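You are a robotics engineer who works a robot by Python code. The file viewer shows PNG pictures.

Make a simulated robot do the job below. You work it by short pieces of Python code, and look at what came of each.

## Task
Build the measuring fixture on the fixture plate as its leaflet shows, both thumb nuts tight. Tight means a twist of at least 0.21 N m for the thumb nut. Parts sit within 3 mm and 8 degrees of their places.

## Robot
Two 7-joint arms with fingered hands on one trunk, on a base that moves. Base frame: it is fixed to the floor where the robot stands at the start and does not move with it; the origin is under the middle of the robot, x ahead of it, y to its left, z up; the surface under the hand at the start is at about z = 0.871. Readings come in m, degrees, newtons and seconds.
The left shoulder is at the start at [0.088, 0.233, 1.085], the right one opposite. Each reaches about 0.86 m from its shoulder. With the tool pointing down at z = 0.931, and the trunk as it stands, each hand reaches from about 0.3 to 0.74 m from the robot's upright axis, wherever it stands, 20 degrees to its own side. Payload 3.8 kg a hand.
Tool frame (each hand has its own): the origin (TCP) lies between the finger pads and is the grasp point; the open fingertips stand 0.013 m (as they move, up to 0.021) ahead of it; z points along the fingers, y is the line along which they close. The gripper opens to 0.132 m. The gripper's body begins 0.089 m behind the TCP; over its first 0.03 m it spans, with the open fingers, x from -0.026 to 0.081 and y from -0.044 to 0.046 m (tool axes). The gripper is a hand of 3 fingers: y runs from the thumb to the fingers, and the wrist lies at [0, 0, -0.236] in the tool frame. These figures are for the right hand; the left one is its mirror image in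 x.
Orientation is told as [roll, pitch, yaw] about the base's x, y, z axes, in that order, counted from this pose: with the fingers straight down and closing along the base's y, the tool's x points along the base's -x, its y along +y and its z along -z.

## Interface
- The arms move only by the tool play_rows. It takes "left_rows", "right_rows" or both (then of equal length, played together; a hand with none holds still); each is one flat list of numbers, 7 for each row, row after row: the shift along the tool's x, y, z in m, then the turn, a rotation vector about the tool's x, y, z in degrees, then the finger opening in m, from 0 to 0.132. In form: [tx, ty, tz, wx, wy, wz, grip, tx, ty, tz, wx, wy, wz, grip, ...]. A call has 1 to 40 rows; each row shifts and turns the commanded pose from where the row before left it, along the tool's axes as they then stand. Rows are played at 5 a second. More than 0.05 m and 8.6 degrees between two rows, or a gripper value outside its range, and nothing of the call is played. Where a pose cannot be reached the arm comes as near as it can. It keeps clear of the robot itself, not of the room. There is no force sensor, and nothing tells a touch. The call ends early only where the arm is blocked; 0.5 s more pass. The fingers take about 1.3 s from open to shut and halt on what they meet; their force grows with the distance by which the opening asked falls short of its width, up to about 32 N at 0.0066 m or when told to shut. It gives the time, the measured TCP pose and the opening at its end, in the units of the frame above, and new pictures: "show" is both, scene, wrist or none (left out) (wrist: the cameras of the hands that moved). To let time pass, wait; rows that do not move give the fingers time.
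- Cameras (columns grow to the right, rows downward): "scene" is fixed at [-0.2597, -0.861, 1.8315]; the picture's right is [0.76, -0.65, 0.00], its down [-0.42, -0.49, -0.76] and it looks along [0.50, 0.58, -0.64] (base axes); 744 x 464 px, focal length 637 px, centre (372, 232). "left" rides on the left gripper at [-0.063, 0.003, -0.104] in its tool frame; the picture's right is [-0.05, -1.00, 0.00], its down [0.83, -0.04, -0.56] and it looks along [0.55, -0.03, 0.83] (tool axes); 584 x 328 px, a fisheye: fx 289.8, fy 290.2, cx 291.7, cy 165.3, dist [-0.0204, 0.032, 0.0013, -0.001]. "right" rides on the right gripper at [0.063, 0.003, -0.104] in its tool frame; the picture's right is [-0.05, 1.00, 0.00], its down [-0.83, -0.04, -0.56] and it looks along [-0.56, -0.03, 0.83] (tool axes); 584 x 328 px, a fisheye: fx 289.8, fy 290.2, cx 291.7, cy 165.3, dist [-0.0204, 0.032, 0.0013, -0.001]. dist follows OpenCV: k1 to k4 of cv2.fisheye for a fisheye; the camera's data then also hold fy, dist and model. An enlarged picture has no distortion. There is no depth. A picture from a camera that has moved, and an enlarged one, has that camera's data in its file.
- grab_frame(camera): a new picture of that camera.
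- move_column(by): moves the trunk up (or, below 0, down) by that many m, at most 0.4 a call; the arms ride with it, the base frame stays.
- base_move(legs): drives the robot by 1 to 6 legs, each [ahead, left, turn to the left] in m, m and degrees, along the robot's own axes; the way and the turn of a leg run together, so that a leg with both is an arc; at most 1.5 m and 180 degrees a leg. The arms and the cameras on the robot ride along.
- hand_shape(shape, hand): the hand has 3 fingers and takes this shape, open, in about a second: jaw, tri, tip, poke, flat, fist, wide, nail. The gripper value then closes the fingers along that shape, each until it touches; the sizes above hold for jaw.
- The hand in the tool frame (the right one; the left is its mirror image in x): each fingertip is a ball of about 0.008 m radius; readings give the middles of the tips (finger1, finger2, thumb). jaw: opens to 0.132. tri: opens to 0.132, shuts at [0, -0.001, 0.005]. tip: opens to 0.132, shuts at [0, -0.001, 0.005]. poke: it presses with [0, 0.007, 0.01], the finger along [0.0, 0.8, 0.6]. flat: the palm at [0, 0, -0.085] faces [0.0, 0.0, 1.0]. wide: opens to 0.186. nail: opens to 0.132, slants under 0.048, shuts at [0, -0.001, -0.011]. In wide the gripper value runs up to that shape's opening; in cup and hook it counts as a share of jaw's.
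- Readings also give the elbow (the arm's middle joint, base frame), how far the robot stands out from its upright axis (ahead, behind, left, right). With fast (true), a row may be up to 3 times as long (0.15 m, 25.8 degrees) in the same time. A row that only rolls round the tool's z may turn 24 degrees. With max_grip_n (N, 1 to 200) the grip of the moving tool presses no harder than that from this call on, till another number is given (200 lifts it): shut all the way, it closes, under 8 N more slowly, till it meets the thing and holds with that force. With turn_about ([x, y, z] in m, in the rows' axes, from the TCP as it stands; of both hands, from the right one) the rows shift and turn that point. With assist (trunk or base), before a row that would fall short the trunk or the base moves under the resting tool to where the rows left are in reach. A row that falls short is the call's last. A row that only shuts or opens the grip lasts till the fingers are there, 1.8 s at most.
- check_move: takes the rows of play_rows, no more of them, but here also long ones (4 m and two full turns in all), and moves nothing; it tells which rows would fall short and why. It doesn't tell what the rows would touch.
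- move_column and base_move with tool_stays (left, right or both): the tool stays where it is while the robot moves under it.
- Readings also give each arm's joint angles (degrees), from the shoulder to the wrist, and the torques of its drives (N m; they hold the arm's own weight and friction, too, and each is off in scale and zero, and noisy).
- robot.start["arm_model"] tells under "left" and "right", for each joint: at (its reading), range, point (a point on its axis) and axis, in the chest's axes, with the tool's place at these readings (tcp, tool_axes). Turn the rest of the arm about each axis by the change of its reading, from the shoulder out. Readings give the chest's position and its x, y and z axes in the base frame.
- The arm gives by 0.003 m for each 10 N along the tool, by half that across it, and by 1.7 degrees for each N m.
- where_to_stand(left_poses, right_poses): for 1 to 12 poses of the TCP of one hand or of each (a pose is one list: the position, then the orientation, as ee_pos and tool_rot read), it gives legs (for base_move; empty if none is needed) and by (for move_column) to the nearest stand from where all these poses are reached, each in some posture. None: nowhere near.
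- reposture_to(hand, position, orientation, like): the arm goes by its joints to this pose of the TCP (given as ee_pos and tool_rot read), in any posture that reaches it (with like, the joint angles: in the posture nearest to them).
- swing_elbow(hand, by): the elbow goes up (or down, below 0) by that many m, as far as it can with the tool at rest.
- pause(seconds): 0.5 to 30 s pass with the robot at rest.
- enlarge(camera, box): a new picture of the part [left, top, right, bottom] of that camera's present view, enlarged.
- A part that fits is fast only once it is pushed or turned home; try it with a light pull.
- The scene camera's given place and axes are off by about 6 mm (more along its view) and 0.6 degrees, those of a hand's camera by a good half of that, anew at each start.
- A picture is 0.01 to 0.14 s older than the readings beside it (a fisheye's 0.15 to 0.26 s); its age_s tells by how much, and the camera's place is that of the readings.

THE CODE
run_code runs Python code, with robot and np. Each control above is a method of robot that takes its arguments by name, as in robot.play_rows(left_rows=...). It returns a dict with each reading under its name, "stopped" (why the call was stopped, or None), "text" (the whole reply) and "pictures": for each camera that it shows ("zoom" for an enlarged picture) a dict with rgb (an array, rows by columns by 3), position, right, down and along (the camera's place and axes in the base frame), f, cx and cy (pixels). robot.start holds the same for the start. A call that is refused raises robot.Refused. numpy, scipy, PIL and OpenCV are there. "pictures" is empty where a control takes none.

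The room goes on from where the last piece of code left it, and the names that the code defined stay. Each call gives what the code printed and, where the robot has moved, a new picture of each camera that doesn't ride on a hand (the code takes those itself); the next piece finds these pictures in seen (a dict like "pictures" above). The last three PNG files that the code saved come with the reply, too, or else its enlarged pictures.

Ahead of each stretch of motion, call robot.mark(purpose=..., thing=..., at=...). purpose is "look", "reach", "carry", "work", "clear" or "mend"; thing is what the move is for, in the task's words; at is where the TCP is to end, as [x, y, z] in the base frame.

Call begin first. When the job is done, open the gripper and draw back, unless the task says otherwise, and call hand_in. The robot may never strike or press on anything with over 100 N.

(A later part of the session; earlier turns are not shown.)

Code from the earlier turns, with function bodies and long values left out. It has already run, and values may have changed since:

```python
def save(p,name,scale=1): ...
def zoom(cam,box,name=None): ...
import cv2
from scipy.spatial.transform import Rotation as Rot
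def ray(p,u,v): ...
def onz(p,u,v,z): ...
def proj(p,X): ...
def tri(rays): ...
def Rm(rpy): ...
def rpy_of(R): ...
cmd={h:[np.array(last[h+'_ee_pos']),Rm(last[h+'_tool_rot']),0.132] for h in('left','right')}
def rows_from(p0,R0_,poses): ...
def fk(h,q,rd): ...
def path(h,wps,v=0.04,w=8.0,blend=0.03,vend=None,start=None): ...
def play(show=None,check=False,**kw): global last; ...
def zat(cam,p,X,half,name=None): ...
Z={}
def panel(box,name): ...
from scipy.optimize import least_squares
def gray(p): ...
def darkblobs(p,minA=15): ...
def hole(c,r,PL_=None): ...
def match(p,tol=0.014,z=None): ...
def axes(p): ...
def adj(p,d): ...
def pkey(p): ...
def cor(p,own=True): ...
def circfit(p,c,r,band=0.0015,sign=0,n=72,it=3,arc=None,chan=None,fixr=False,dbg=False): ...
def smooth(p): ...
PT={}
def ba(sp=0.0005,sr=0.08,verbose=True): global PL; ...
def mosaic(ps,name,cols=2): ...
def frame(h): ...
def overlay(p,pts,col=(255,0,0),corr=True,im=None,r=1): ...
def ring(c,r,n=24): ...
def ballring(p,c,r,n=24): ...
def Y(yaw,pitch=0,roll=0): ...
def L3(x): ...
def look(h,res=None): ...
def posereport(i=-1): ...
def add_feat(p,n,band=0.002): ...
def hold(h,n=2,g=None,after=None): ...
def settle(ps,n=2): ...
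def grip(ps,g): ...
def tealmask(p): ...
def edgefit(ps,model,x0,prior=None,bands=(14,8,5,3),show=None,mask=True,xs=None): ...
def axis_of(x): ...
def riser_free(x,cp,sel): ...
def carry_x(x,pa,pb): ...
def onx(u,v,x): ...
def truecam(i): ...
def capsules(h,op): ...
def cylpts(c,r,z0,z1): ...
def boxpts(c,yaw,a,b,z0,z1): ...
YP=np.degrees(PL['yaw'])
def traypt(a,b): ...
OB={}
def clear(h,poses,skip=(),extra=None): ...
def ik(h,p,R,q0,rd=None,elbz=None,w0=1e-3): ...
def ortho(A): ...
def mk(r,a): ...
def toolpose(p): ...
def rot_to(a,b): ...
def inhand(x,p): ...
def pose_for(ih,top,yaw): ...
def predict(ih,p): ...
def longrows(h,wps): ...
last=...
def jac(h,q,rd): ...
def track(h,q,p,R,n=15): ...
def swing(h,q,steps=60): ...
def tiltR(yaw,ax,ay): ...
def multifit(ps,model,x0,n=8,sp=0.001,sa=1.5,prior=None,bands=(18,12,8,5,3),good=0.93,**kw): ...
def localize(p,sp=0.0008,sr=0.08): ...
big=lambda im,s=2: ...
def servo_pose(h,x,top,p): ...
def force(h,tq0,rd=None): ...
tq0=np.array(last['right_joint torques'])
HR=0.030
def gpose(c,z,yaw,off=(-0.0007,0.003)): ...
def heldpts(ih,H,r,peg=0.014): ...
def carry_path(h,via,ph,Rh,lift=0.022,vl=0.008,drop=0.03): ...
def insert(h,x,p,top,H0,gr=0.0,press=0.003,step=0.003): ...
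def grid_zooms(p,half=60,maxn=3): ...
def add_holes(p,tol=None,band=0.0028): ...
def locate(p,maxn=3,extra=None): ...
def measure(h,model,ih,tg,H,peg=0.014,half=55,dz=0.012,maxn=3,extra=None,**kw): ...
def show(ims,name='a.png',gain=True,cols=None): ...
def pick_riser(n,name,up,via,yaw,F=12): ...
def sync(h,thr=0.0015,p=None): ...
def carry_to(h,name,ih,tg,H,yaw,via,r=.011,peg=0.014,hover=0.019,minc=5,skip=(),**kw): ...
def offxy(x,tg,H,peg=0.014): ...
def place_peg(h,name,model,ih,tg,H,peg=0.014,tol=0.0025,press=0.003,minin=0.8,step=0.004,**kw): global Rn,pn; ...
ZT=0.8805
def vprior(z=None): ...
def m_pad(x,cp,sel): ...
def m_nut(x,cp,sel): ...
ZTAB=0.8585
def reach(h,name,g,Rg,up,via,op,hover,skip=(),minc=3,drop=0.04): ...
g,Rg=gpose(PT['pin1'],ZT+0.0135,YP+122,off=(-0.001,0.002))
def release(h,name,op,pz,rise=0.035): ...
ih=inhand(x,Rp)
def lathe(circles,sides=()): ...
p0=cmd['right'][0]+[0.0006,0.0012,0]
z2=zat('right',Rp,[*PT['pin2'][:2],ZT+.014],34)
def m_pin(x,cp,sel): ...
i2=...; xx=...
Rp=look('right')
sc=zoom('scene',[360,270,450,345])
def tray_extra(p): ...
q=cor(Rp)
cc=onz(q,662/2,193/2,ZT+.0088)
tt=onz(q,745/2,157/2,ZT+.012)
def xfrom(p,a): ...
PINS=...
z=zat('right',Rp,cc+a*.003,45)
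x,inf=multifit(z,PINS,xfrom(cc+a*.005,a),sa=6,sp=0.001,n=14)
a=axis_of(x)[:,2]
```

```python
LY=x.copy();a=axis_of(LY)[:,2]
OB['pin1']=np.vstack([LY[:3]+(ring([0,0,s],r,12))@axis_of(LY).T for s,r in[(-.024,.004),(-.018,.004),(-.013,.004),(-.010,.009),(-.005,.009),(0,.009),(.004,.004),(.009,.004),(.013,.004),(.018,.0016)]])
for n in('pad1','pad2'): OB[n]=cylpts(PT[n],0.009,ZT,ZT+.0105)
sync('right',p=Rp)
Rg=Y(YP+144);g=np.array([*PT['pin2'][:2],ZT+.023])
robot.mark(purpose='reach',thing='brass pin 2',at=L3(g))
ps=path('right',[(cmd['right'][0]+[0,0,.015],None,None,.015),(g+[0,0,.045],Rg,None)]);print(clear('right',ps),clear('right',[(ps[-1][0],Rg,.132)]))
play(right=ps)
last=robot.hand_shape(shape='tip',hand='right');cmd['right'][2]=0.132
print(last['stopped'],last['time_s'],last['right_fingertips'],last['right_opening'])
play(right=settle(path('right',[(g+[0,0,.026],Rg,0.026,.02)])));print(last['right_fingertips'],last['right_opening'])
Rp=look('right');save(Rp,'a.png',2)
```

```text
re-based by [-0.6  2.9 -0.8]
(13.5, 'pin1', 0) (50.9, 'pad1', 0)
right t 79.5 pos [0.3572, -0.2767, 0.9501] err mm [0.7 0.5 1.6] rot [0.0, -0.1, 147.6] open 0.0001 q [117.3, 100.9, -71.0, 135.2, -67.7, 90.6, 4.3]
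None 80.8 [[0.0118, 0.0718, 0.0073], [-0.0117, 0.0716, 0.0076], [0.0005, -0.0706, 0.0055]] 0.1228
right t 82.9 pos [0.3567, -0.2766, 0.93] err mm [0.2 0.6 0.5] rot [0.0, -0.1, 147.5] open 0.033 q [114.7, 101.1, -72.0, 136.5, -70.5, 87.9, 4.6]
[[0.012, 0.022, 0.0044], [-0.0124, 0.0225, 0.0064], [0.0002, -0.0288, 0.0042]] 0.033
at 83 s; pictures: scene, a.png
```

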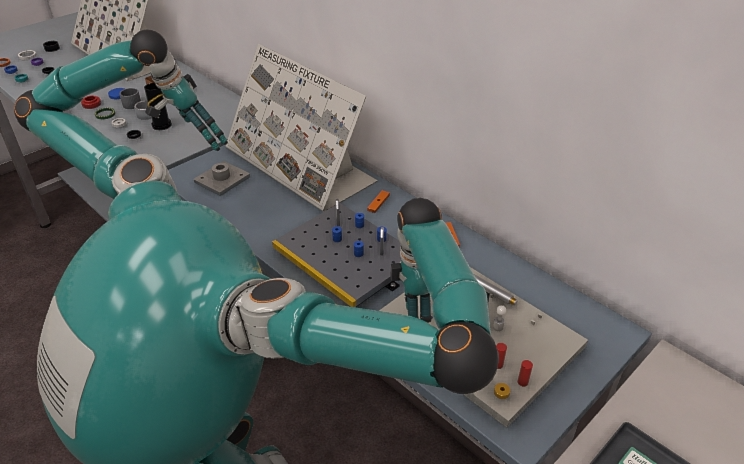

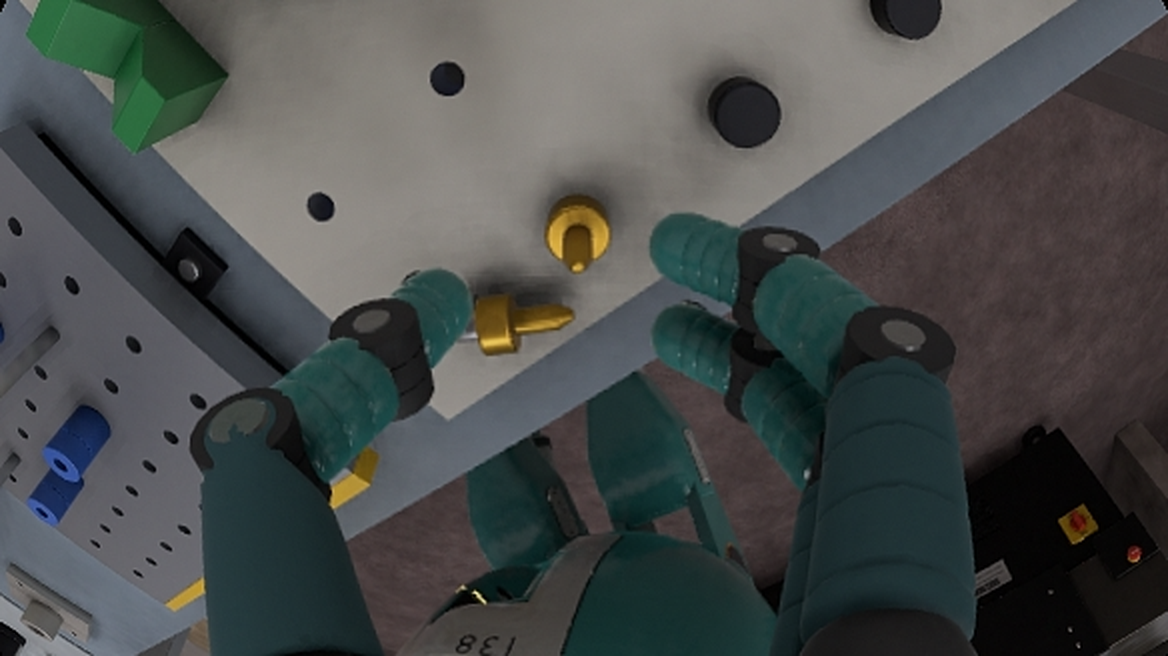

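```python
last=robot.hand_shape(shape='nail',hand='right');print(last['stopped'],last['time_s'],last['right_fingertips'],last['right_opening']);cmd['right'][2]=last['right_opening']
play(right=[(cmd['right'][0],Rg,0.028)]*3);print(last['right_fingertips'],last['right_opening'])
Rp=look('right');save(Rp,'a.png',2)
tp,Rt=toolpose(Rp);Lp=frame('left');print(proj(cor(Lp),tp))
zl=zoom('left',[0,120,40,175]);zl['cam']='left'
sc=zoom('scene',[390,285,452,335]);sc['cam']='scene'
z=zat('right',Rp,tp,75)
show([z,zl,sc],'b.png')
```

```text
None 83.9 [[0.0116, 0.0727, 0.0066], [-0.0121, 0.0721, 0.0059], [-0.0003, -0.0732, 0.0044]] 0.1315
right t 86.4 pos [0.3567, -0.2766, 0.9301] err mm [0.2 0.6 0.6] rot [0.0, -0.1, 147.5] open 0.0288 q [114.7, 101.1, -72.0, 136.5, -70.5, 87.9, 4.6]
[[0.0129, 0.0227, -0.0114], [-0.0119, 0.0222, -0.0107], [0.0003, -0.0237, -0.012]] 0.0288
[-71.4424 102.5643]
at 86 s; pictures: scene, a.png
```

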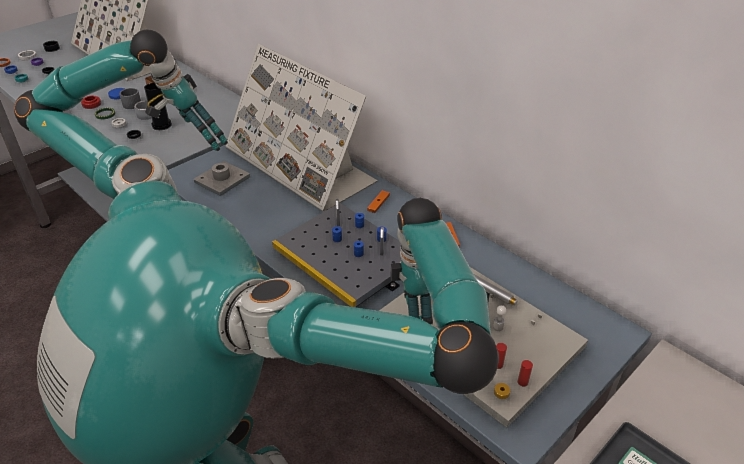

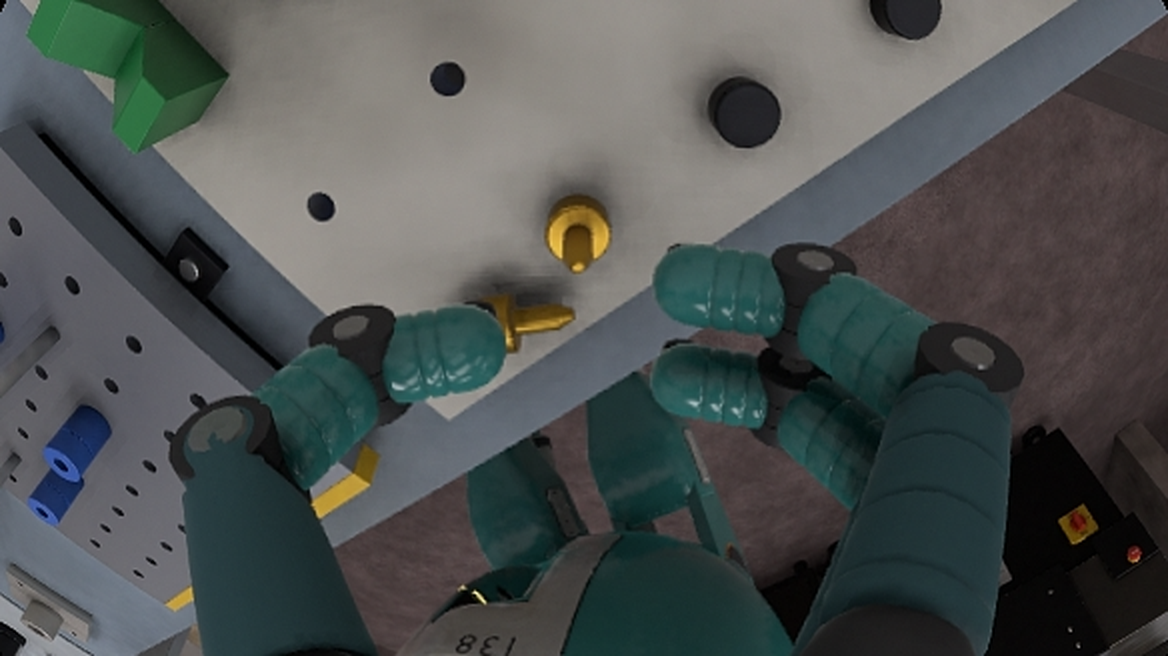

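```python
pts=np.vstack([ballring(cor(z),tp+Rt@np.array(t_),0.008,30) for t_ in last['right_fingertips']])
z=zat('right',Rp,tp+Rt@[0,0,-.01],75);show([overlay(z,pts),zl],'a.png');save(sc,'b.png')
for nm,(u,v,xx) in dict(d1=(815,260,.021),m1=(975,352,.023),dt=(350,325,.009),mt=(215,428,.011)).items(): print(nm,np.round(onx(u,v,xx)*1e3))
```

```text
d1 [ 21.  41. -24.]
m1 [ 23.  54. -54.]
dt [  9. -42. -18.]
mt [ 11. -55. -50.]
at 86 s; pictures: a.png, b.png
```

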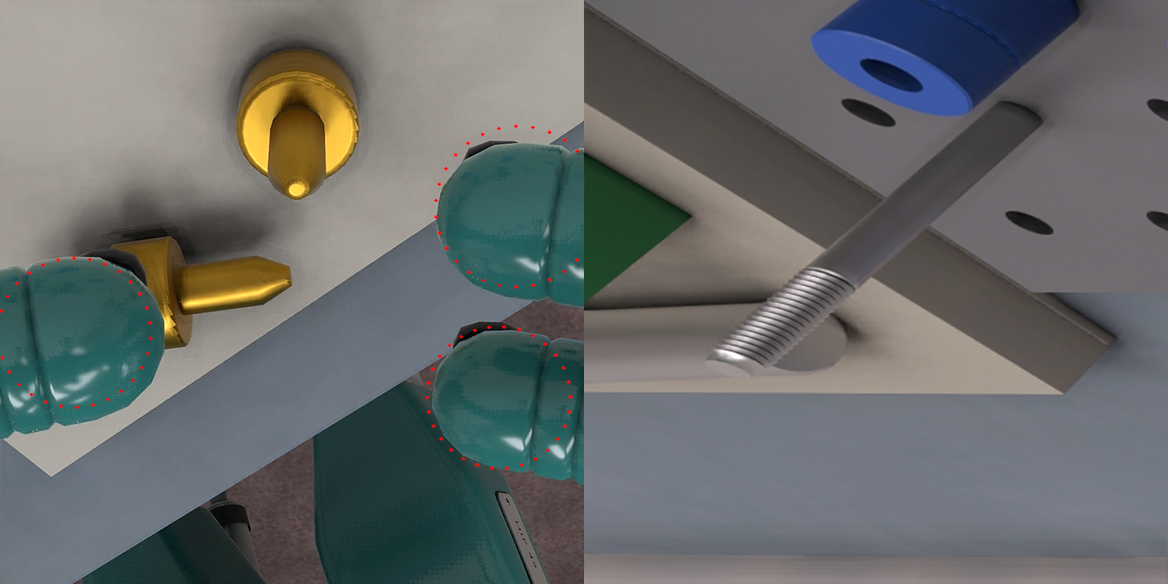

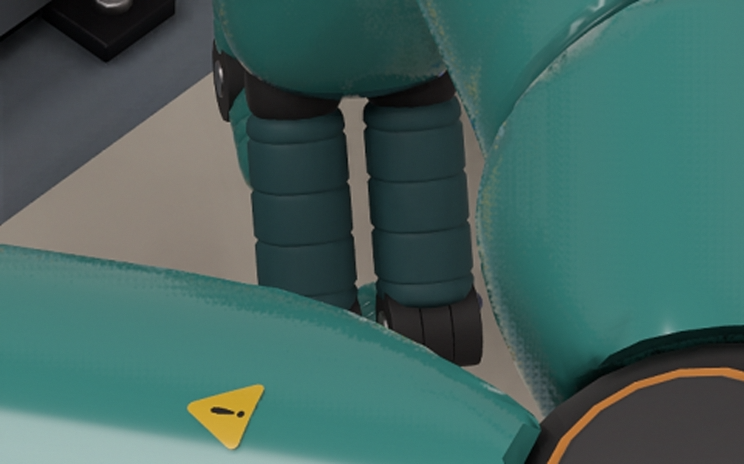

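```python
def zonx(z,u,v,x,tp,Rt):
    o,d=ray(cor(z),u,v);o=Rt.T@(o-tp);d=Rt.T@d;return o+d*(x-o[0])/d[0]
z1=zat('right',Rp,tp+Rt@np.array(last['right_fingertips'][2]),34);z2=zat('right',Rp,tp+Rt@np.array(last['right_fingertips'][1]),34);z3=zat('right',Rp,tp+Rt@np.array(last['right_fingertips'][0]),34)
for w in(.004,.005,.006):
    print(w,[np.round(zonx(z,u,v,x_+w,tp,Rt)*1e3,1) for u,v,x_ in((146,270,0),(458,338,-.012),(470,148,.012))])
show([z1,z2,z3],'a.png')
```

```text
0.004 [array([  4. , -16.4,  -5.8]), array([-8. , 18.3, -4.3]), array([16. , 18.9, -3.9])]
0.005 [array([  5. , -16. ,  -7.5]), array([-7. , 18.1, -5.7]), array([17. , 18.6, -6. ])]
0.006 [array([  6. , -15.7,  -9.1]), array([-6. , 17.9, -7.1]), array([18. , 18.4, -8. ])]
at 86 s; pictures: a.png
```

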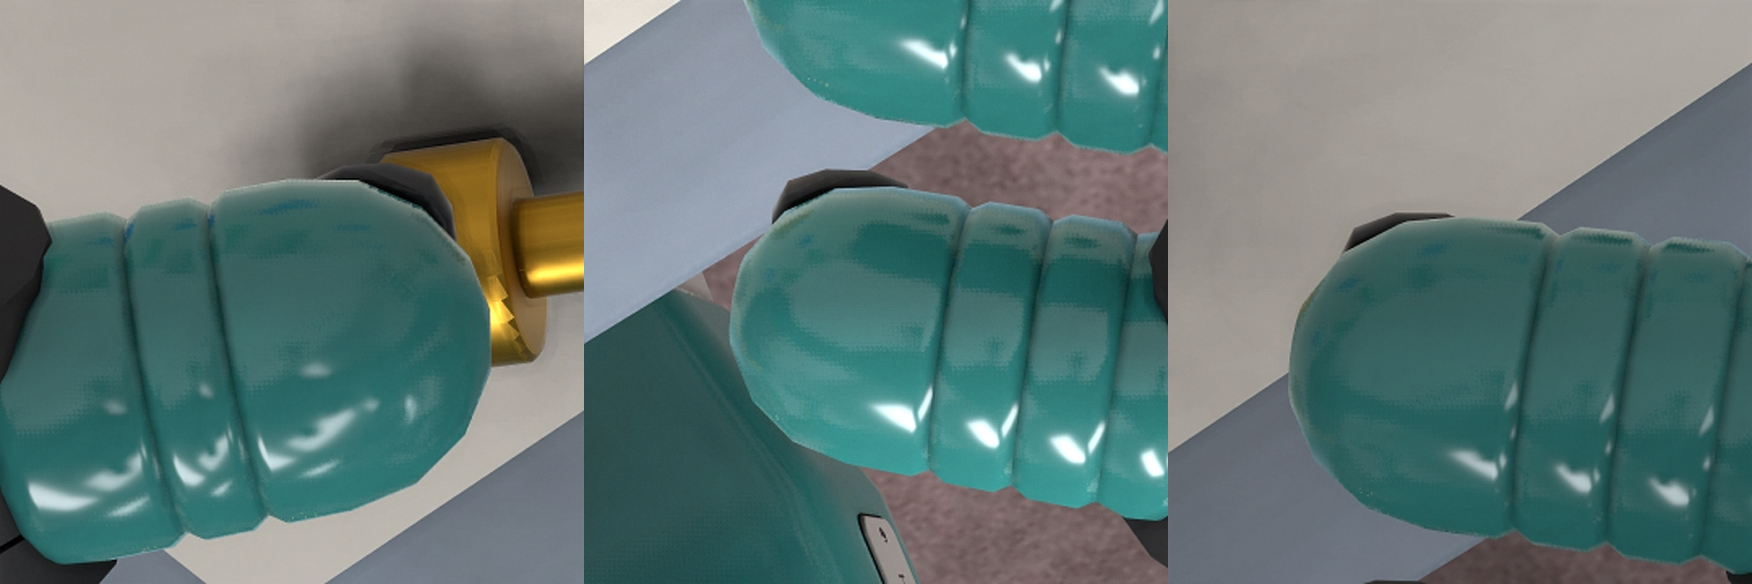

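```python
PIN=lathe([(-.0006,.0089,(95,140)),(-0.0098,.0089,'near'),(0.0182,.0009,'all'),(0.0132,.0039,(90,125)),(0.0,.0039,'near')],[(-.010,0,.0089),(.002,.013,.0039)])
print(locate(Rp,extra=tray_extra));sync('right',thr=0,p=Rp)
c=np.array([*PT['pin2'][:2],ZT+.0103]);z=zat('right',Rp,c+[0,0,.004],36)
x,inf=multifit(z,PIN,[*c,0,0],prior=vprior(),sa=0);ih=inhand(x,Rp);print(inf['inl'],x[:3],c,ih)
last=robot.hand_shape(shape='jaw',hand='right');cmd['right'][2]=0.132
g=cmd['right'][0]+Rg@(ih[0]-np.array([0.006,0.0,0.0128]))
play(right=[(cmd['right'][0],Rg,0.02)]+settle(path('right',[(g+[0,0,.012],None,0.018,.012),(g,None,0.018,.006)],blend=0,start=(cmd['right'][0],Rg,.02))));print(last['right_fingertips'])
Rp=look('right');print(locate(Rp,extra=tray_extra));z=zat('right',Rp,c+[0,0,.006],50)
x,inf2=multifit(z,PIN,x,prior=vprior(),sa=0);ih=inhand(x,Rp);print(inf2['inl'],x[:3],ih);show(inf['ims']+inf2['ims'])
```

```text
thr1 off mm [-0.14  0.59] r 4.81
thr2 off mm [-0.24  0.78] r 4.8
(25, 0.3, array([ 0.7, -0.2, -1. ]), array([ 0.05,  0.02, -0.09]))
re-based by [ 0.5 -0.1 -0.7]
0.87 [ 0.3567 -0.2771  0.8911] [ 0.3565 -0.2772  0.8908] (array([-0.0002, -0.0003,  0.0377]), array([-0.0025,  0.0002, -1.    ]))
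right t 91.1 pos [0.3518, -0.2755, 0.9057] err mm [-0.1 -1.8  1.7] rot [0.0, -0.1, 147.5] open 0.0184 q [111.5, 101.0, -73.3, 139.1, -74.1, 84.5, 6.1]
[[0.0117, 0.0169, 0.0053], [-0.0124, 0.0169, 0.0047], [0.0003, -0.0179, 0.0038]]
thr1 off mm [0.02 1.1 ] r 4.82
thr2 off mm [0.06 1.06] r 4.81
(20, 0.31, array([ 1.1, -0.5, -0.3]), array([ 0.01, -0.08, -0.02]))
0.8 [ 0.3568 -0.2772  0.8913] (array([ 0.0062, -0.0015,  0.0124]), array([-0.0032,  0.0005, -1.    ]))
at 91 s; pictures: scene, a.png
```

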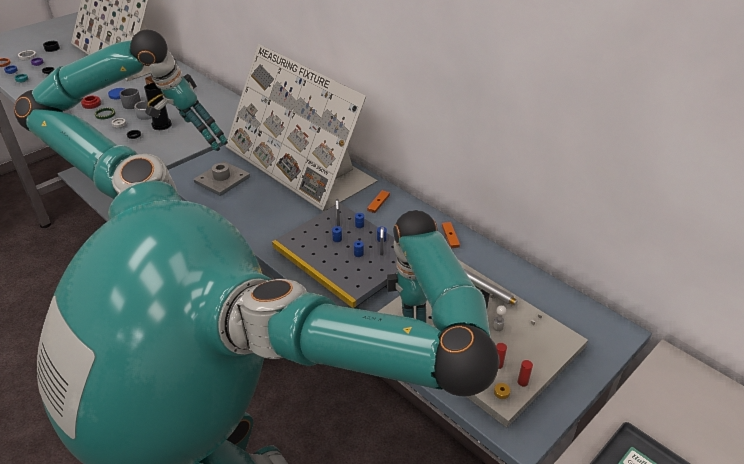

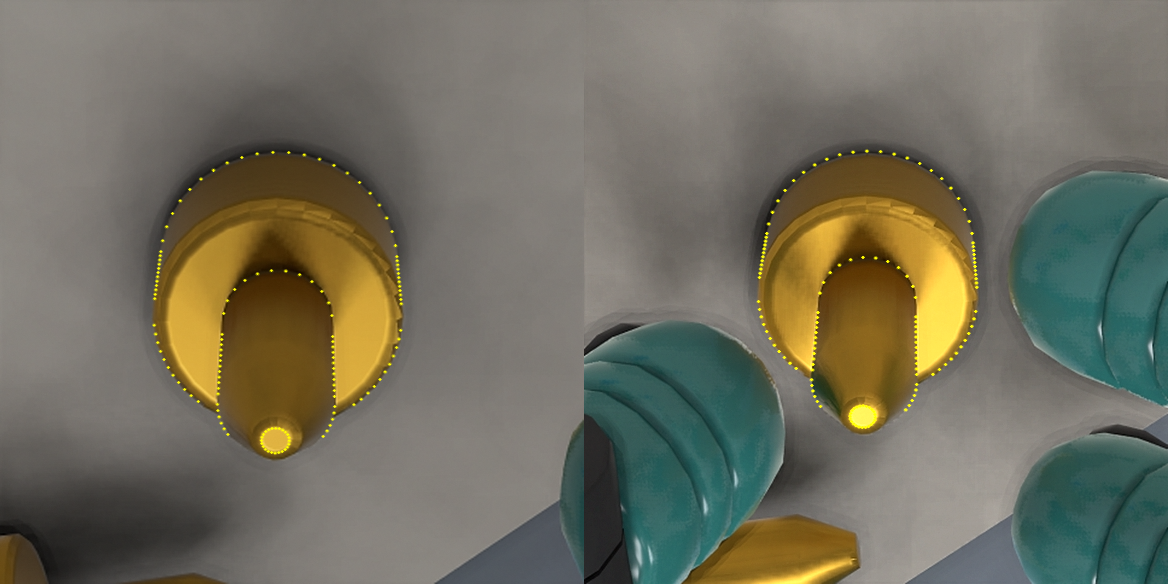

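```python
g=g+Rg@np.array([0.0002,-0.0012,0.0])
play(right=[(g,Rg,0.018),(g,Rg,0.0),(g,Rg,0.0),(g,Rg,0.0)],max_grip_n=5);print(last['right_fingertips'])
Rp=look('right');print(locate(Rp,extra=tray_extra));z=zat('right',Rp,c+[0,0,.006],45)
x,inf2=multifit(z,PIN,x,sa=3,sp=.0007,n=12);ih=inhand(x,Rp);print(inf2['inl'],inf2['n'],x[:3],np.degrees(x[3:]),ih);show(inf2['ims']+[z])
```

```text
right t 92.8 pos [0.3509, -0.2746, 0.9057] err mm [-1.9 -1.8  1.7] rot [0.0, 0.0, 147.5] open 0.0003 q [111.5, 100.8, -73.3, 139.0, -74.2, 84.6, 6.3]
[[0.0113, 0.01, 0.0069], [-0.0119, 0.0035, 0.0048], [0.0007, -0.0076, 0.0033]]
thr1 off mm [0.73 0.76] r 4.83
thr2 off mm [0.73 0.6 ] r 4.82
(27, 0.28, array([0.9, 0. , 0.4]), array([-0.  , -0.02, -0.06]))
0.67 78 [ 0.3575 -0.2786  0.8948] [3.3787 5.3238] (array([0.0073, 0.0001, 0.0094]), array([ 0.1075,  0.0007, -0.9942]))
at 93 s; pictures: scene, a.png
```

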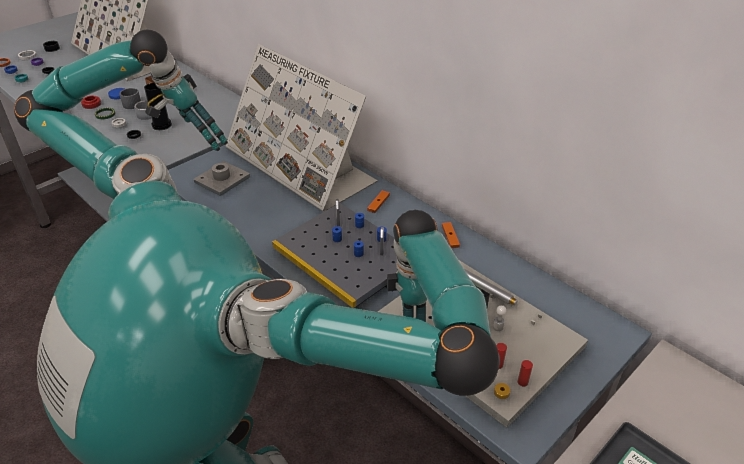

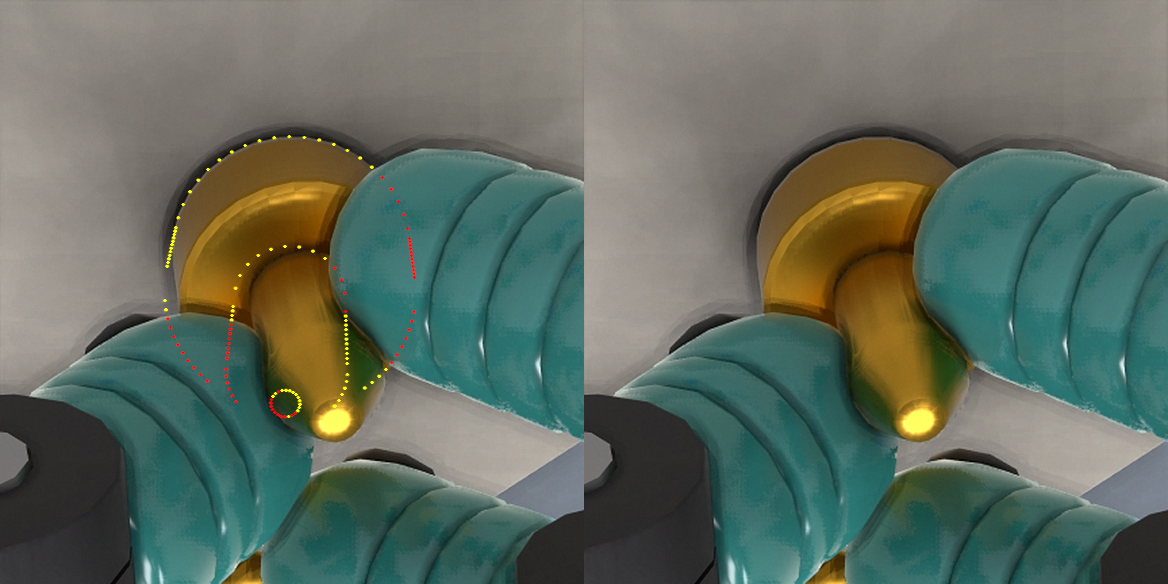

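```python
def init_pts(z,x0,pts,wprior=(0.002,0.15)):
    """pts: [(h along axis,u,v)]"""
    q=cor(z)
    def f(x): return np.concatenate([proj(q,x[:3]+axis_of(x)[:,2]*h)-[u,v] for h,u,v in pts]+[(x[:3]-x0[:3])/wprior[0]*3,(x[3:5]-x0[3:5])/wprior[1]*3])
    return least_squares(f,np.array(x0,float),x_scale=1e-3).x
PIN=lathe([(-.0006,.0089,(95,140)),(-0.0098,.0089,'near'),(-0.0008,.0089,'near'),(0.0180,.0015,'far'),(0.0132,.0039,(90,125)),(0.0,.0039,'near')],[(-.010,0,.0089),(.002,.013,.0039)])
x0=init_pts(z,np.array([0.3568,-0.2772,0.8915,0,0]),[(0.018,333,420),(0,300,297)])
x,inf2=multifit(z,PIN,x0,sa=1,sp=.0003,n=8,bands=(10,7,5,3));ih=inhand(x,Rp);print(inf2['inl'],inf2['n'],x[:3],np.degrees(x[3:]),ih);show(inf2['ims'])
```

```text
0.94 77 [ 0.3557 -0.2785  0.8923] [ 6.7396 -2.4232] (array([0.0057, 0.0009, 0.0119]), array([ 0.0249,  0.1224, -0.9922]))
at 93 s; pictures: a.png
```

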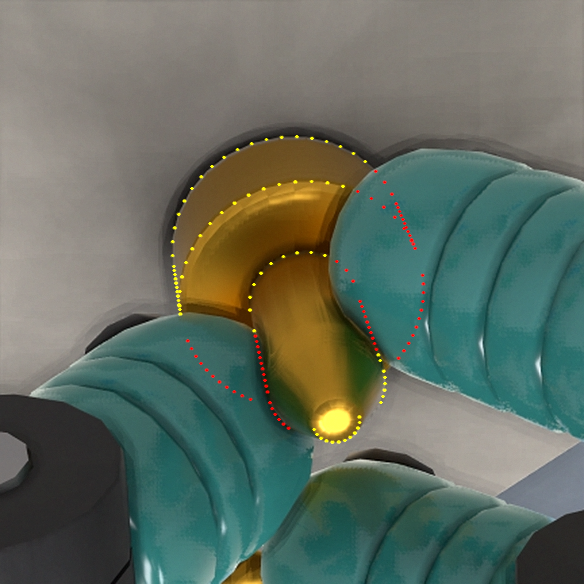

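```python
def auto_tip(z,x0):
    im=smooth(z)['sm'];u,v=proj(cor(z),x0[:3]+axis_of(x0)[:,2]*.018)
    b=cv2.GaussianBlur(im[...,0]+im[...,1],(0,0),6)-cv2.GaussianBlur(im[...,0]+im[...,1],(0,0),20)
    yy,xx=np.mgrid[:b.shape[0],:b.shape[1]];b=b*np.exp(-((xx-u)**2+(yy-v)**2)/2/70**2);j=np.unravel_index(b.argmax(),b.shape);return j[1]+.5,j[0]+.5
def fit_pin(p,ih,half=45):
    x0=predict(ih,p);z=zat(p['cam'],p,x0[:3]+[0,0,.004],half)
    u,v=auto_tip(z,x0);best=None
    for wp in((0.001,0.2),(0.003,0.05),(0.0003,0.2)):
        x,inf=multifit(z,PIN,init_pts(z,x0,[(0.018,u,v)],wp),sa=1.5,sp=.0004,n=4,bands=(14,9,5,3),good=.9)
        if best is None or inf['inl']*inf['n']>best[1]['inl']*best[1]['n']: best=(x,inf)
        if inf['inl']>.9: break
    x,inf=best;inf['z']=z;ih=inhand(x,p);print('fit',inf['inl'],inf['n'],x[:3],'tilt',np.round(np.degrees(x[3:]),1),'ih',np.round(ih[0]*1e3,1),np.round(ih[1],3));return x,ih,inf
hc=np.array([0.3567,-0.2772,0.8911])
robot.mark(purpose='carry',thing='brass pin 2',at=L3(hole(-1,4)+[0,0,.053]))
pn,Rn=servo_pose('right',x,hc+[0,0,.003],Rp)
play(right=settle(path('right',[(pn,Rn,None,.003),(pn+[0,0,.005],Rn,None,.003)],w=3,blend=0)));print(last['right_fingertips'])
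Rp=look('right');print(locate(Rp,extra=tray_extra));x,ih,inf=fit_pin(Rp,ih);show(inf['ims'])
```

```text
right t 94.5 pos [0.3537, -0.2714, 0.9133] err mm [-0.5 -1.3  2.9] rot [7.0, 1.6, 147.8] open 0.0002 q [113.4, 93.2, -74.2, 136.8, -74.9, 92.4, 11.8]
[[0.0127, 0.0104, 0.0051], [-0.0119, 0.0035, 0.0048], [0.0007, -0.0076, 0.0033]]
thr1 off mm [-0.61  1.47] r 4.85
thr2 off mm [-0.52  1.17] r 4.83
(22, 0.29, array([ 0.5, -1.1,  0. ]), array([ 0.04, -0.03,  0.06]))
fit 0.93 72 [ 0.3578 -0.277   0.8981] tilt [0.6 0.6] ih [ 5.6  0.7 12.9] [ 0.039  0.125 -0.991]
at 95 s; pictures: scene, a.png
```

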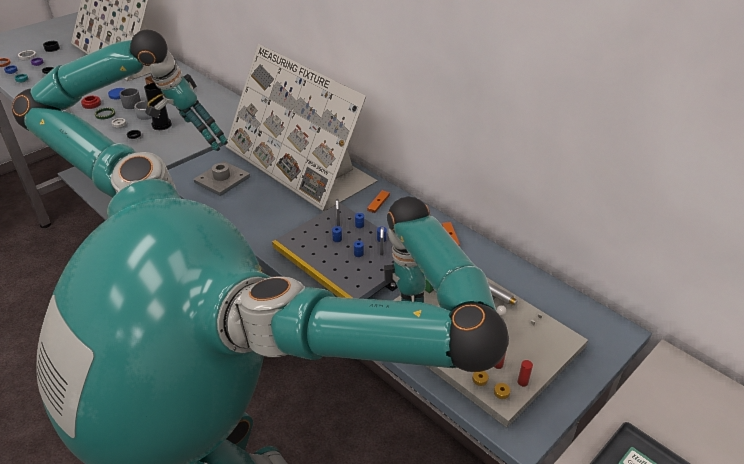

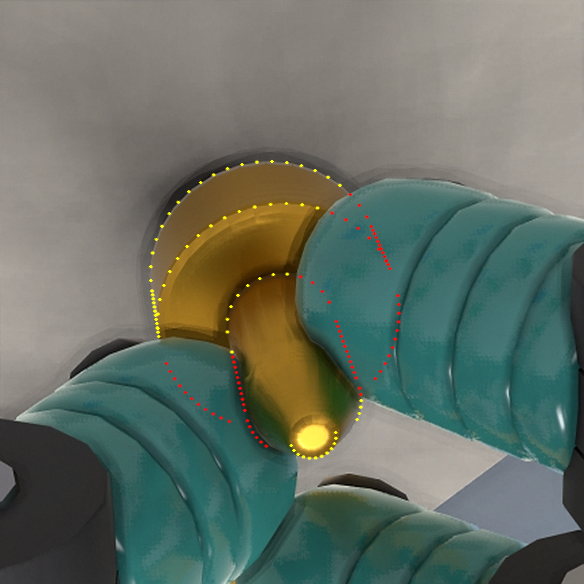

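```python
p0=cmd['right'][0]+[-0.0008,0,0]
play(right=settle([(p0+[0,0,s],Rn,0.0) for s in(.002,.005,.008,.011)]));print(last['right_fingertips'])
Rp=look('right');print(locate(Rp,extra=tray_extra));x,ih,inf=fit_pin(Rp,ih);show(inf['ims'])
```

```text
right t 95.8 pos [0.3525, -0.2704, 0.9234] err mm [-0.9 -0.3  2. ] rot [7.0, 1.6, 147.8] open 0.0002 q [114.5, 93.4, -73.2, 136.6, -73.1, 93.7, 11.8]
[[0.0127, 0.0104, 0.0051], [-0.0119, 0.0035, 0.0048], [0.0007, -0.0076, 0.0033]]
thr1 off mm [ 0.78 -0.05] r 4.79
thr2 off mm [0.68 0.15] r 4.79
(33, 0.25, array([ 0.7,  0.7, -0.3]), array([ 0.01,  0.03, -0.03]))
fit 0.73 71 [ 0.3576 -0.2771  0.9117] tilt [0.1 1. ] ih [ 6.8  0.8 10.5] [ 0.041  0.114 -0.993]
at 96 s; pictures: scene, a.png
```

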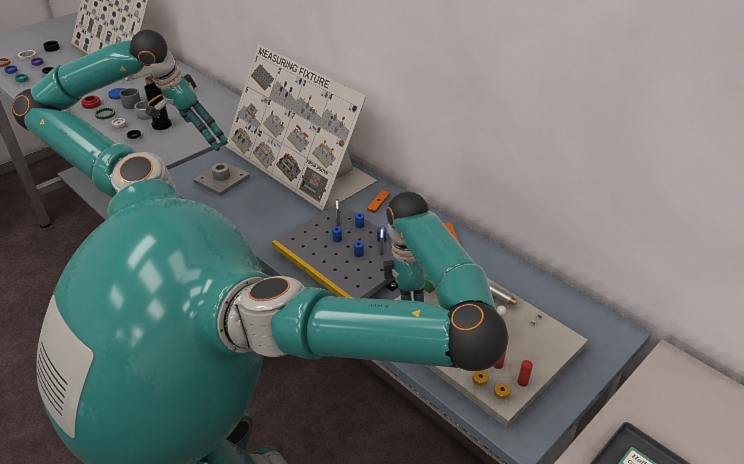

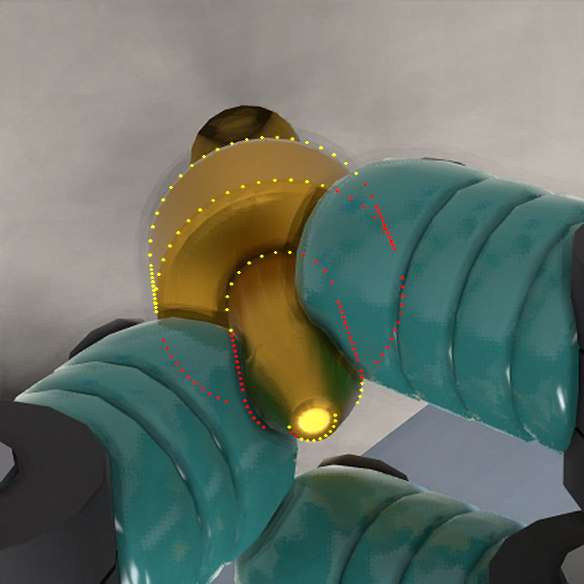

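```python
ih=(np.array([0.0059,0.0008,0.0123]),ih[1]);del OB['pin2']
tg=hole(-1,4)+[-0.0004,0.0002,HR];ph,Rh=pose_for(ih,tg+[0,0,.010+.020],YP+135)
ps=path('right',[(cmd['right'][0]+[0,0,.03],None,None,.02),([0.385,-0.14,1.0],None,None,.035),([0.47,0.01,1.005],Rh,None,.035),(ph+[0,0,.02],Rh,None,.025),(ph,Rh,None,.012)])
print(len(ps),clear('right',ps[2:],extra=heldpts(ih,.01,.009),skip=('riser1',)),play(right=ps,check=True)[:40])
play(right=settle(ps));print(last['right_fingertips'])
Rp=look('right');print(locate(Rp));x,ih2,inf=fit_pin(Rp,ih)
Lp=frame('left');print(locate(Lp,2));zl=zat('left',Lp,tg+[0,0,.02],20)
def pinpts(x):
    R=axis_of(x);return np.vstack([x[:3]+ring([0,0,h],r,12)@R.T for h,r in((0,.0089),(-.010,.0089),(-.024,.0025),(.018,.001))])
sc=zoom('scene',[335,185,387,235]);sc['cam']='scene'
show(inf['ims']+[overlay(zl,np.vstack([pinpts(x),ring(tg,.0042,10)]))]);save(sc,'b.png')
print('peg tip - hole',(x[:3]-axis_of(x)[:,2]*.024-tg)*1e3)
```

```text
15 (18.7, 'stud_r', 6) every row is in reach
right fingertips a
right t 99.6 pos [0.484, 0.0459, 0.9602] err mm [-1.6  0.3  1.6] rot [6.3, 2.3, 139.1] open 0.0001 q [131.8, 30.3, -79.2, 77.8, -72.5, 98.7, 27.6]
[[0.0121, 0.0093, 0.0055], [-0.0119, 0.0035, 0.0048], [0.0007, -0.0076, 0.0033]]
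(11, 0.23, array([0.5, 0.2, 0.5]), array([ 0.  , -0.02, -0.05]))
fit 0.93 73 [0.4885 0.0397 0.9465] tilt [-0.  -1.6] ih [ 5.8  0.6 13. ] [ 0.015  0.13  -0.991]
(2, 0.28, array([ 0.8, -0.3,  0.5]), array([0.  , 0.02, 0.01]))
peg tip - hole [ 0.2038 -0.0291  5.8321]
at 100 s; pictures: scene, a.png, b.png
```

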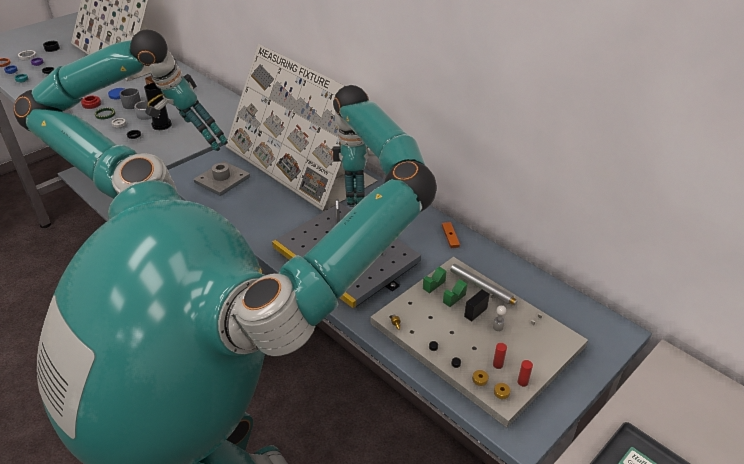

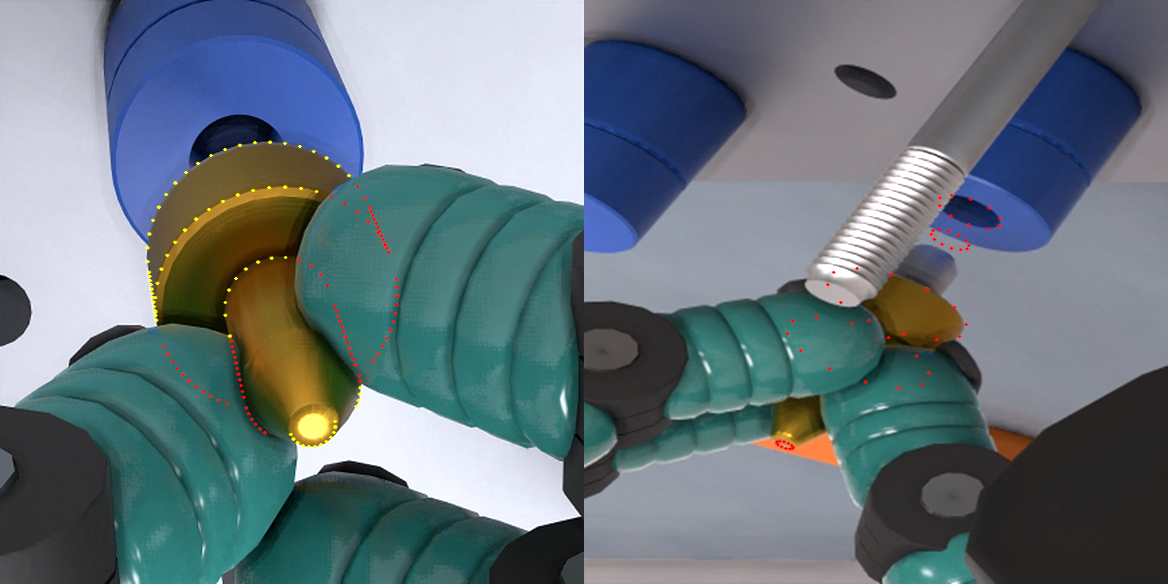

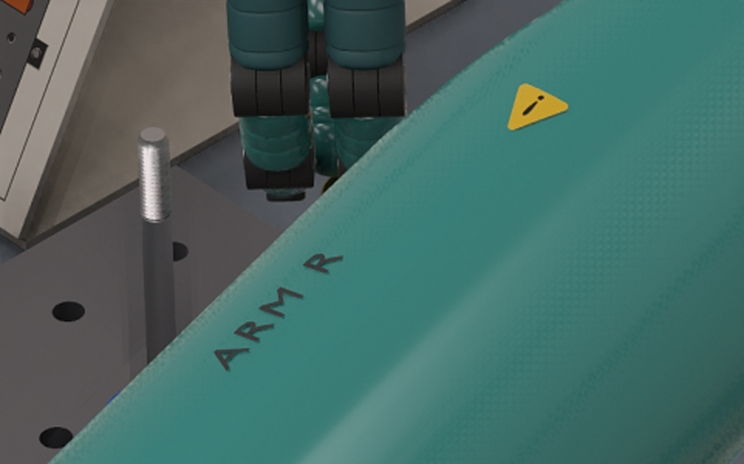

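```python
ih=ih2;sync('right',p=Rp)
pn,Rn=servo_pose('right',x,tg+[0,0,.010],Rp)
robot.mark(purpose='work',thing='brass pin 2',at=L3(pn))
play(right=settle([(pn+[0,0,s],Rn,0.0) for s in(.016,.0125,.0105,.0085,.006,.003,0,-.002)]));print(last['right_fingertips'])
Rp=look('right');print(locate(Rp));x,ih2,inf=fit_pin(Rp,ih);print('seat',(x[:3]-axis_of(x)[:,2]*.010-tg)*1e3)
Lp=frame('left');zl=zat('left',Lp,tg+[0,0,.01],16)
show(inf['ims']+[zl])
```

```text
right t 101.7 pos [0.4838, 0.0472, 0.9448] err mm [-2.6  1.6  7.9] rot [7.5, 1.1, 139.0] open 0.0012 q [130.1, 29.4, -79.7, 76.9, -72.7, 98.1, 26.9]
[[0.0121, 0.0124, 0.0069], [-0.0126, 0.005, 0.0038], [0.0002, -0.0054, 0.0022]]
(11, 0.36, array([ 0.8,  1.4, -0.3]), array([-0.02, -0.06, -0.05]))
fit 0.53 55 [0.485  0.0415 0.9306] tilt [ 1.2 -4.4] ih [ 5.2  1.3 12.9] [-0.027  0.196 -0.98 ]
seat [-3.1458  1.9574  3.8765]
at 102 s; pictures: scene, a.png
```

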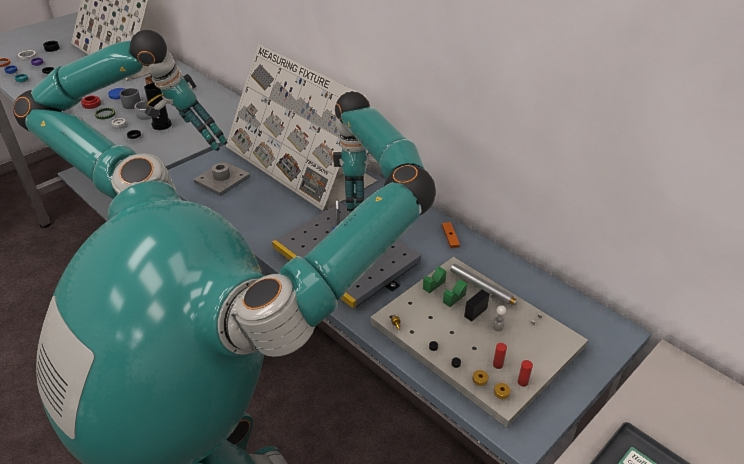

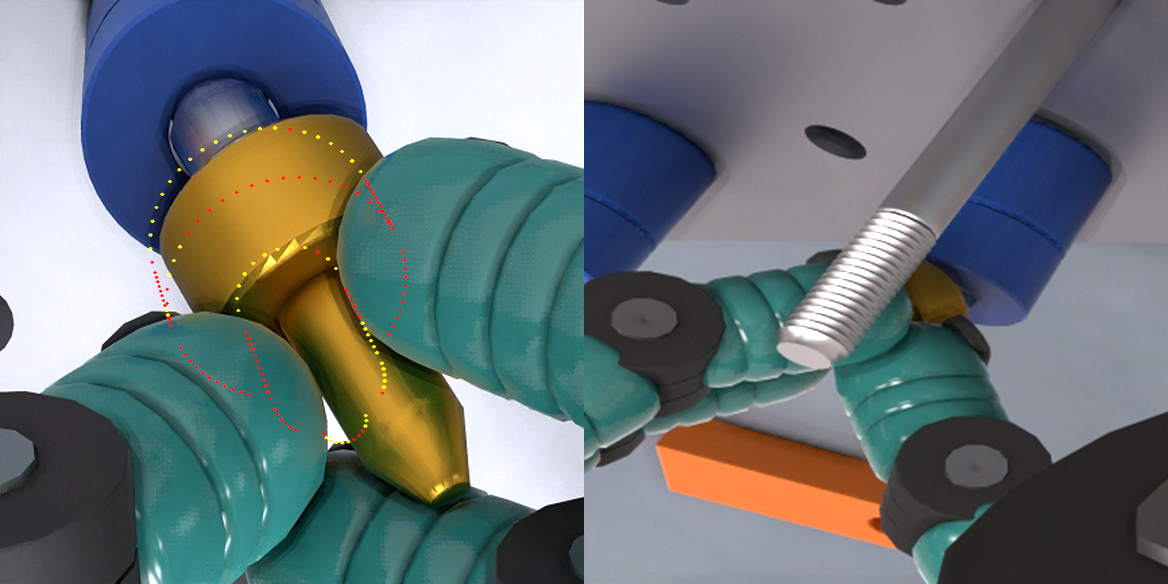

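```python
z=zat('right',Rp,tg+[0,0,.018],52)
PIN2=lathe([(-0.0098,.0089,'near'),(-0.0008,.0089,'near'),(0.0180,.0015,'far'),(0.0,.0039,'near')],[(-.010,0,.0089),(.002,.013,.0039),(-.018,-.011,.0039)])
x0=init_pts(inf['z'],np.r_[tg+[-.005,0,.017],0,-.4],[(0.018,452,490),(0,310,298),(-.019,218,112)],(0.004,1))
x,i2=multifit(z,PIN2,x0,sa=3,sp=.0008,n=14,bands=(16,10,7,5,3));a=axis_of(x)[:,2]
print(i2['inl'],i2['n'],(x[:3]-tg)*1e3,a,np.degrees(np.arccos(a[2])),'peg tip',(x[:3]-a*.020-tg)*1e3,inhand(x,Rp),(toolpose(Rp)[0]-cmd['right'][0])*1e3)
xr,i3=multifit(z,lathe([(-0.0004,.011,'near'),(-0.01168,.011,'near'),(0,.0042,'near')]),[*tg,0,0],prior=lambda y:np.array([(y[2]-tg[2])/2e-4,y[3]/.02,y[4]/.02]),sa=0,sp=.0004);print('riser',(xr[:3]-tg)*1e3,np.degrees(xr[3:]),i3['inl'])
print(last['right_joint torques'],force('right',tq0))
show(i2['ims']+i3['ims'])
```

```text
0.83 84 [-5.3745 -0.5168 16.4886] [-0.5815  0.0665  0.8108] 35.824382421703504 peg tip [ 6.2557 -1.8477  0.2723] (array([0.0056, 0.0043, 0.0107]), array([-0.4681,  0.4348, -0.7693])) [-3.4607  1.6877  6.264 ]
riser [ 3.1667 -1.0706 -0.0085] [1.7143 2.9477] 0.68
[12.03, 4.24, 2.18, -1.5, -1.26, -0.38, -0.01] [  6.8  -0.8 -11.3]
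at 102 s; pictures: a.png
```

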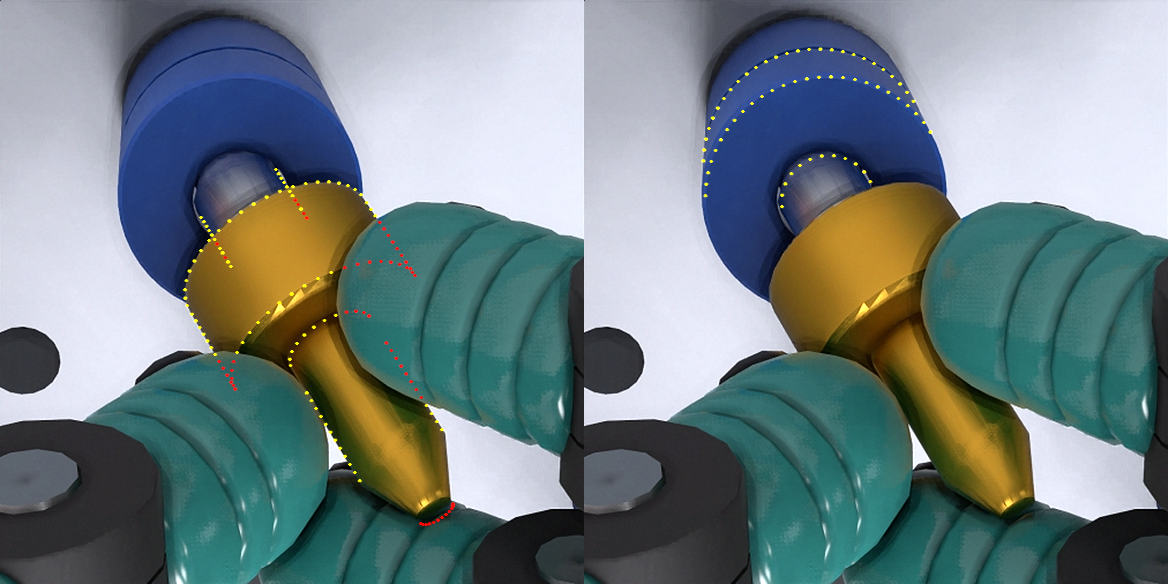

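```python
def pinch_pt(p):
    t,R=toolpose(p);f=np.array(last['right_fingertips']);return t+R@((f[0]+f[2])/2)
print('pinch-tg',(pinch_pt(Rp)-tg)*1e3)
robot.mark(purpose='mend',thing='brass pin 2',at=L3(cmd['right'][0]+[0.006,-.001,.008]))
p0=cmd['right'][0].copy()
play(right=settle([(p0+np.array([.002,-.001,.0055])*s,Rn,0.0) for s in(.33,.67,1)]));print(last['right_fingertips'],force('right',tq0))
def fit_tilted(x_prev):
    p=look('right');print(locate(p));z=zat('right',p,tg+[0,0,.016],52);P=pinch_pt(p)
    xr,i3=multifit(z,lathe([(-0.0004,.011,'near'),(-0.01168,.011,'near'),(-.0293,.011,'near'),(0,.0042,'near')]),[*tg,0,0],prior=lambda y:np.r_[(y[2]-tg[2])/3e-4,(y[:2]-axis_of(y)[:2,2]*.035-hole(-1,4)[:2])/4e-4],sa=1,sp=.0008,n=6)
    a=P-(xr[:3]-[0,0,.002]);a/=np.linalg.norm(a)
    def pr(y):
        a=axis_of(y)[:,2];d=P-y[:3];return (d-a*(d@a))/4e-4
    x,i2=multifit(z,PIN2,xfrom(P-a*.007,a),prior=pr,sa=3,sp=.0008,n=10,bands=(16,10,7,5,3));a=axis_of(x)[:,2]
    print('riser',np.round((xr[:3]-tg)*1e3,1),i3['inl'],'| pinch-tg',np.round((P-tg)*1e3,1),'| pin',i2['inl'],i2['n'],np.round(a,3),round(np.degrees(np.arccos(a[2])),1),'peg tip',np.round((x[:3]-a*.020-tg)*1e3,1),'pinch h',round((P-x[:3])@a*1e3,1),'tcp-cmd',np.round((toolpose(p)[0]-cmd['right'][0])*1e3,1))
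    show(i2['ims']+i3['ims']);return p,x,xr,P
Rp,x,xr,P=fit_tilted(x)
```

```text
pinch-tg [-3.9677  0.4228 22.4691]
right t 102.8 pos [0.4874, 0.0448, 0.9459] err mm [-1.   0.2  3.5] rot [7.5, 1.1, 139.0] open 0.0003 q [130.2, 29.5, -79.7, 76.3, -72.7, 98.5, 26.3]
[[0.0119, 0.0113, 0.0072], [-0.0126, 0.005, 0.0038], [0.0002, -0.0054, 0.0022]] [ 5.   0.5 -5.5]
(10, 0.23, array([ 0.5, -0.1,  0.3]), array([ 0.  , -0.03, -0.01]))
riser [ 3.1 -0.3 -0. ] 0.62 | pinch-tg [ 0.6 -1.7 23.7] | pin 0.51 70 [-0.023 -0.134  0.991] 7.8 peg tip [ 1.7  0.4 -5.1] pinch h 8.8 tcp-cmd [-1.2  0.1  2.2]
at 103 s; pictures: scene, a.png
```

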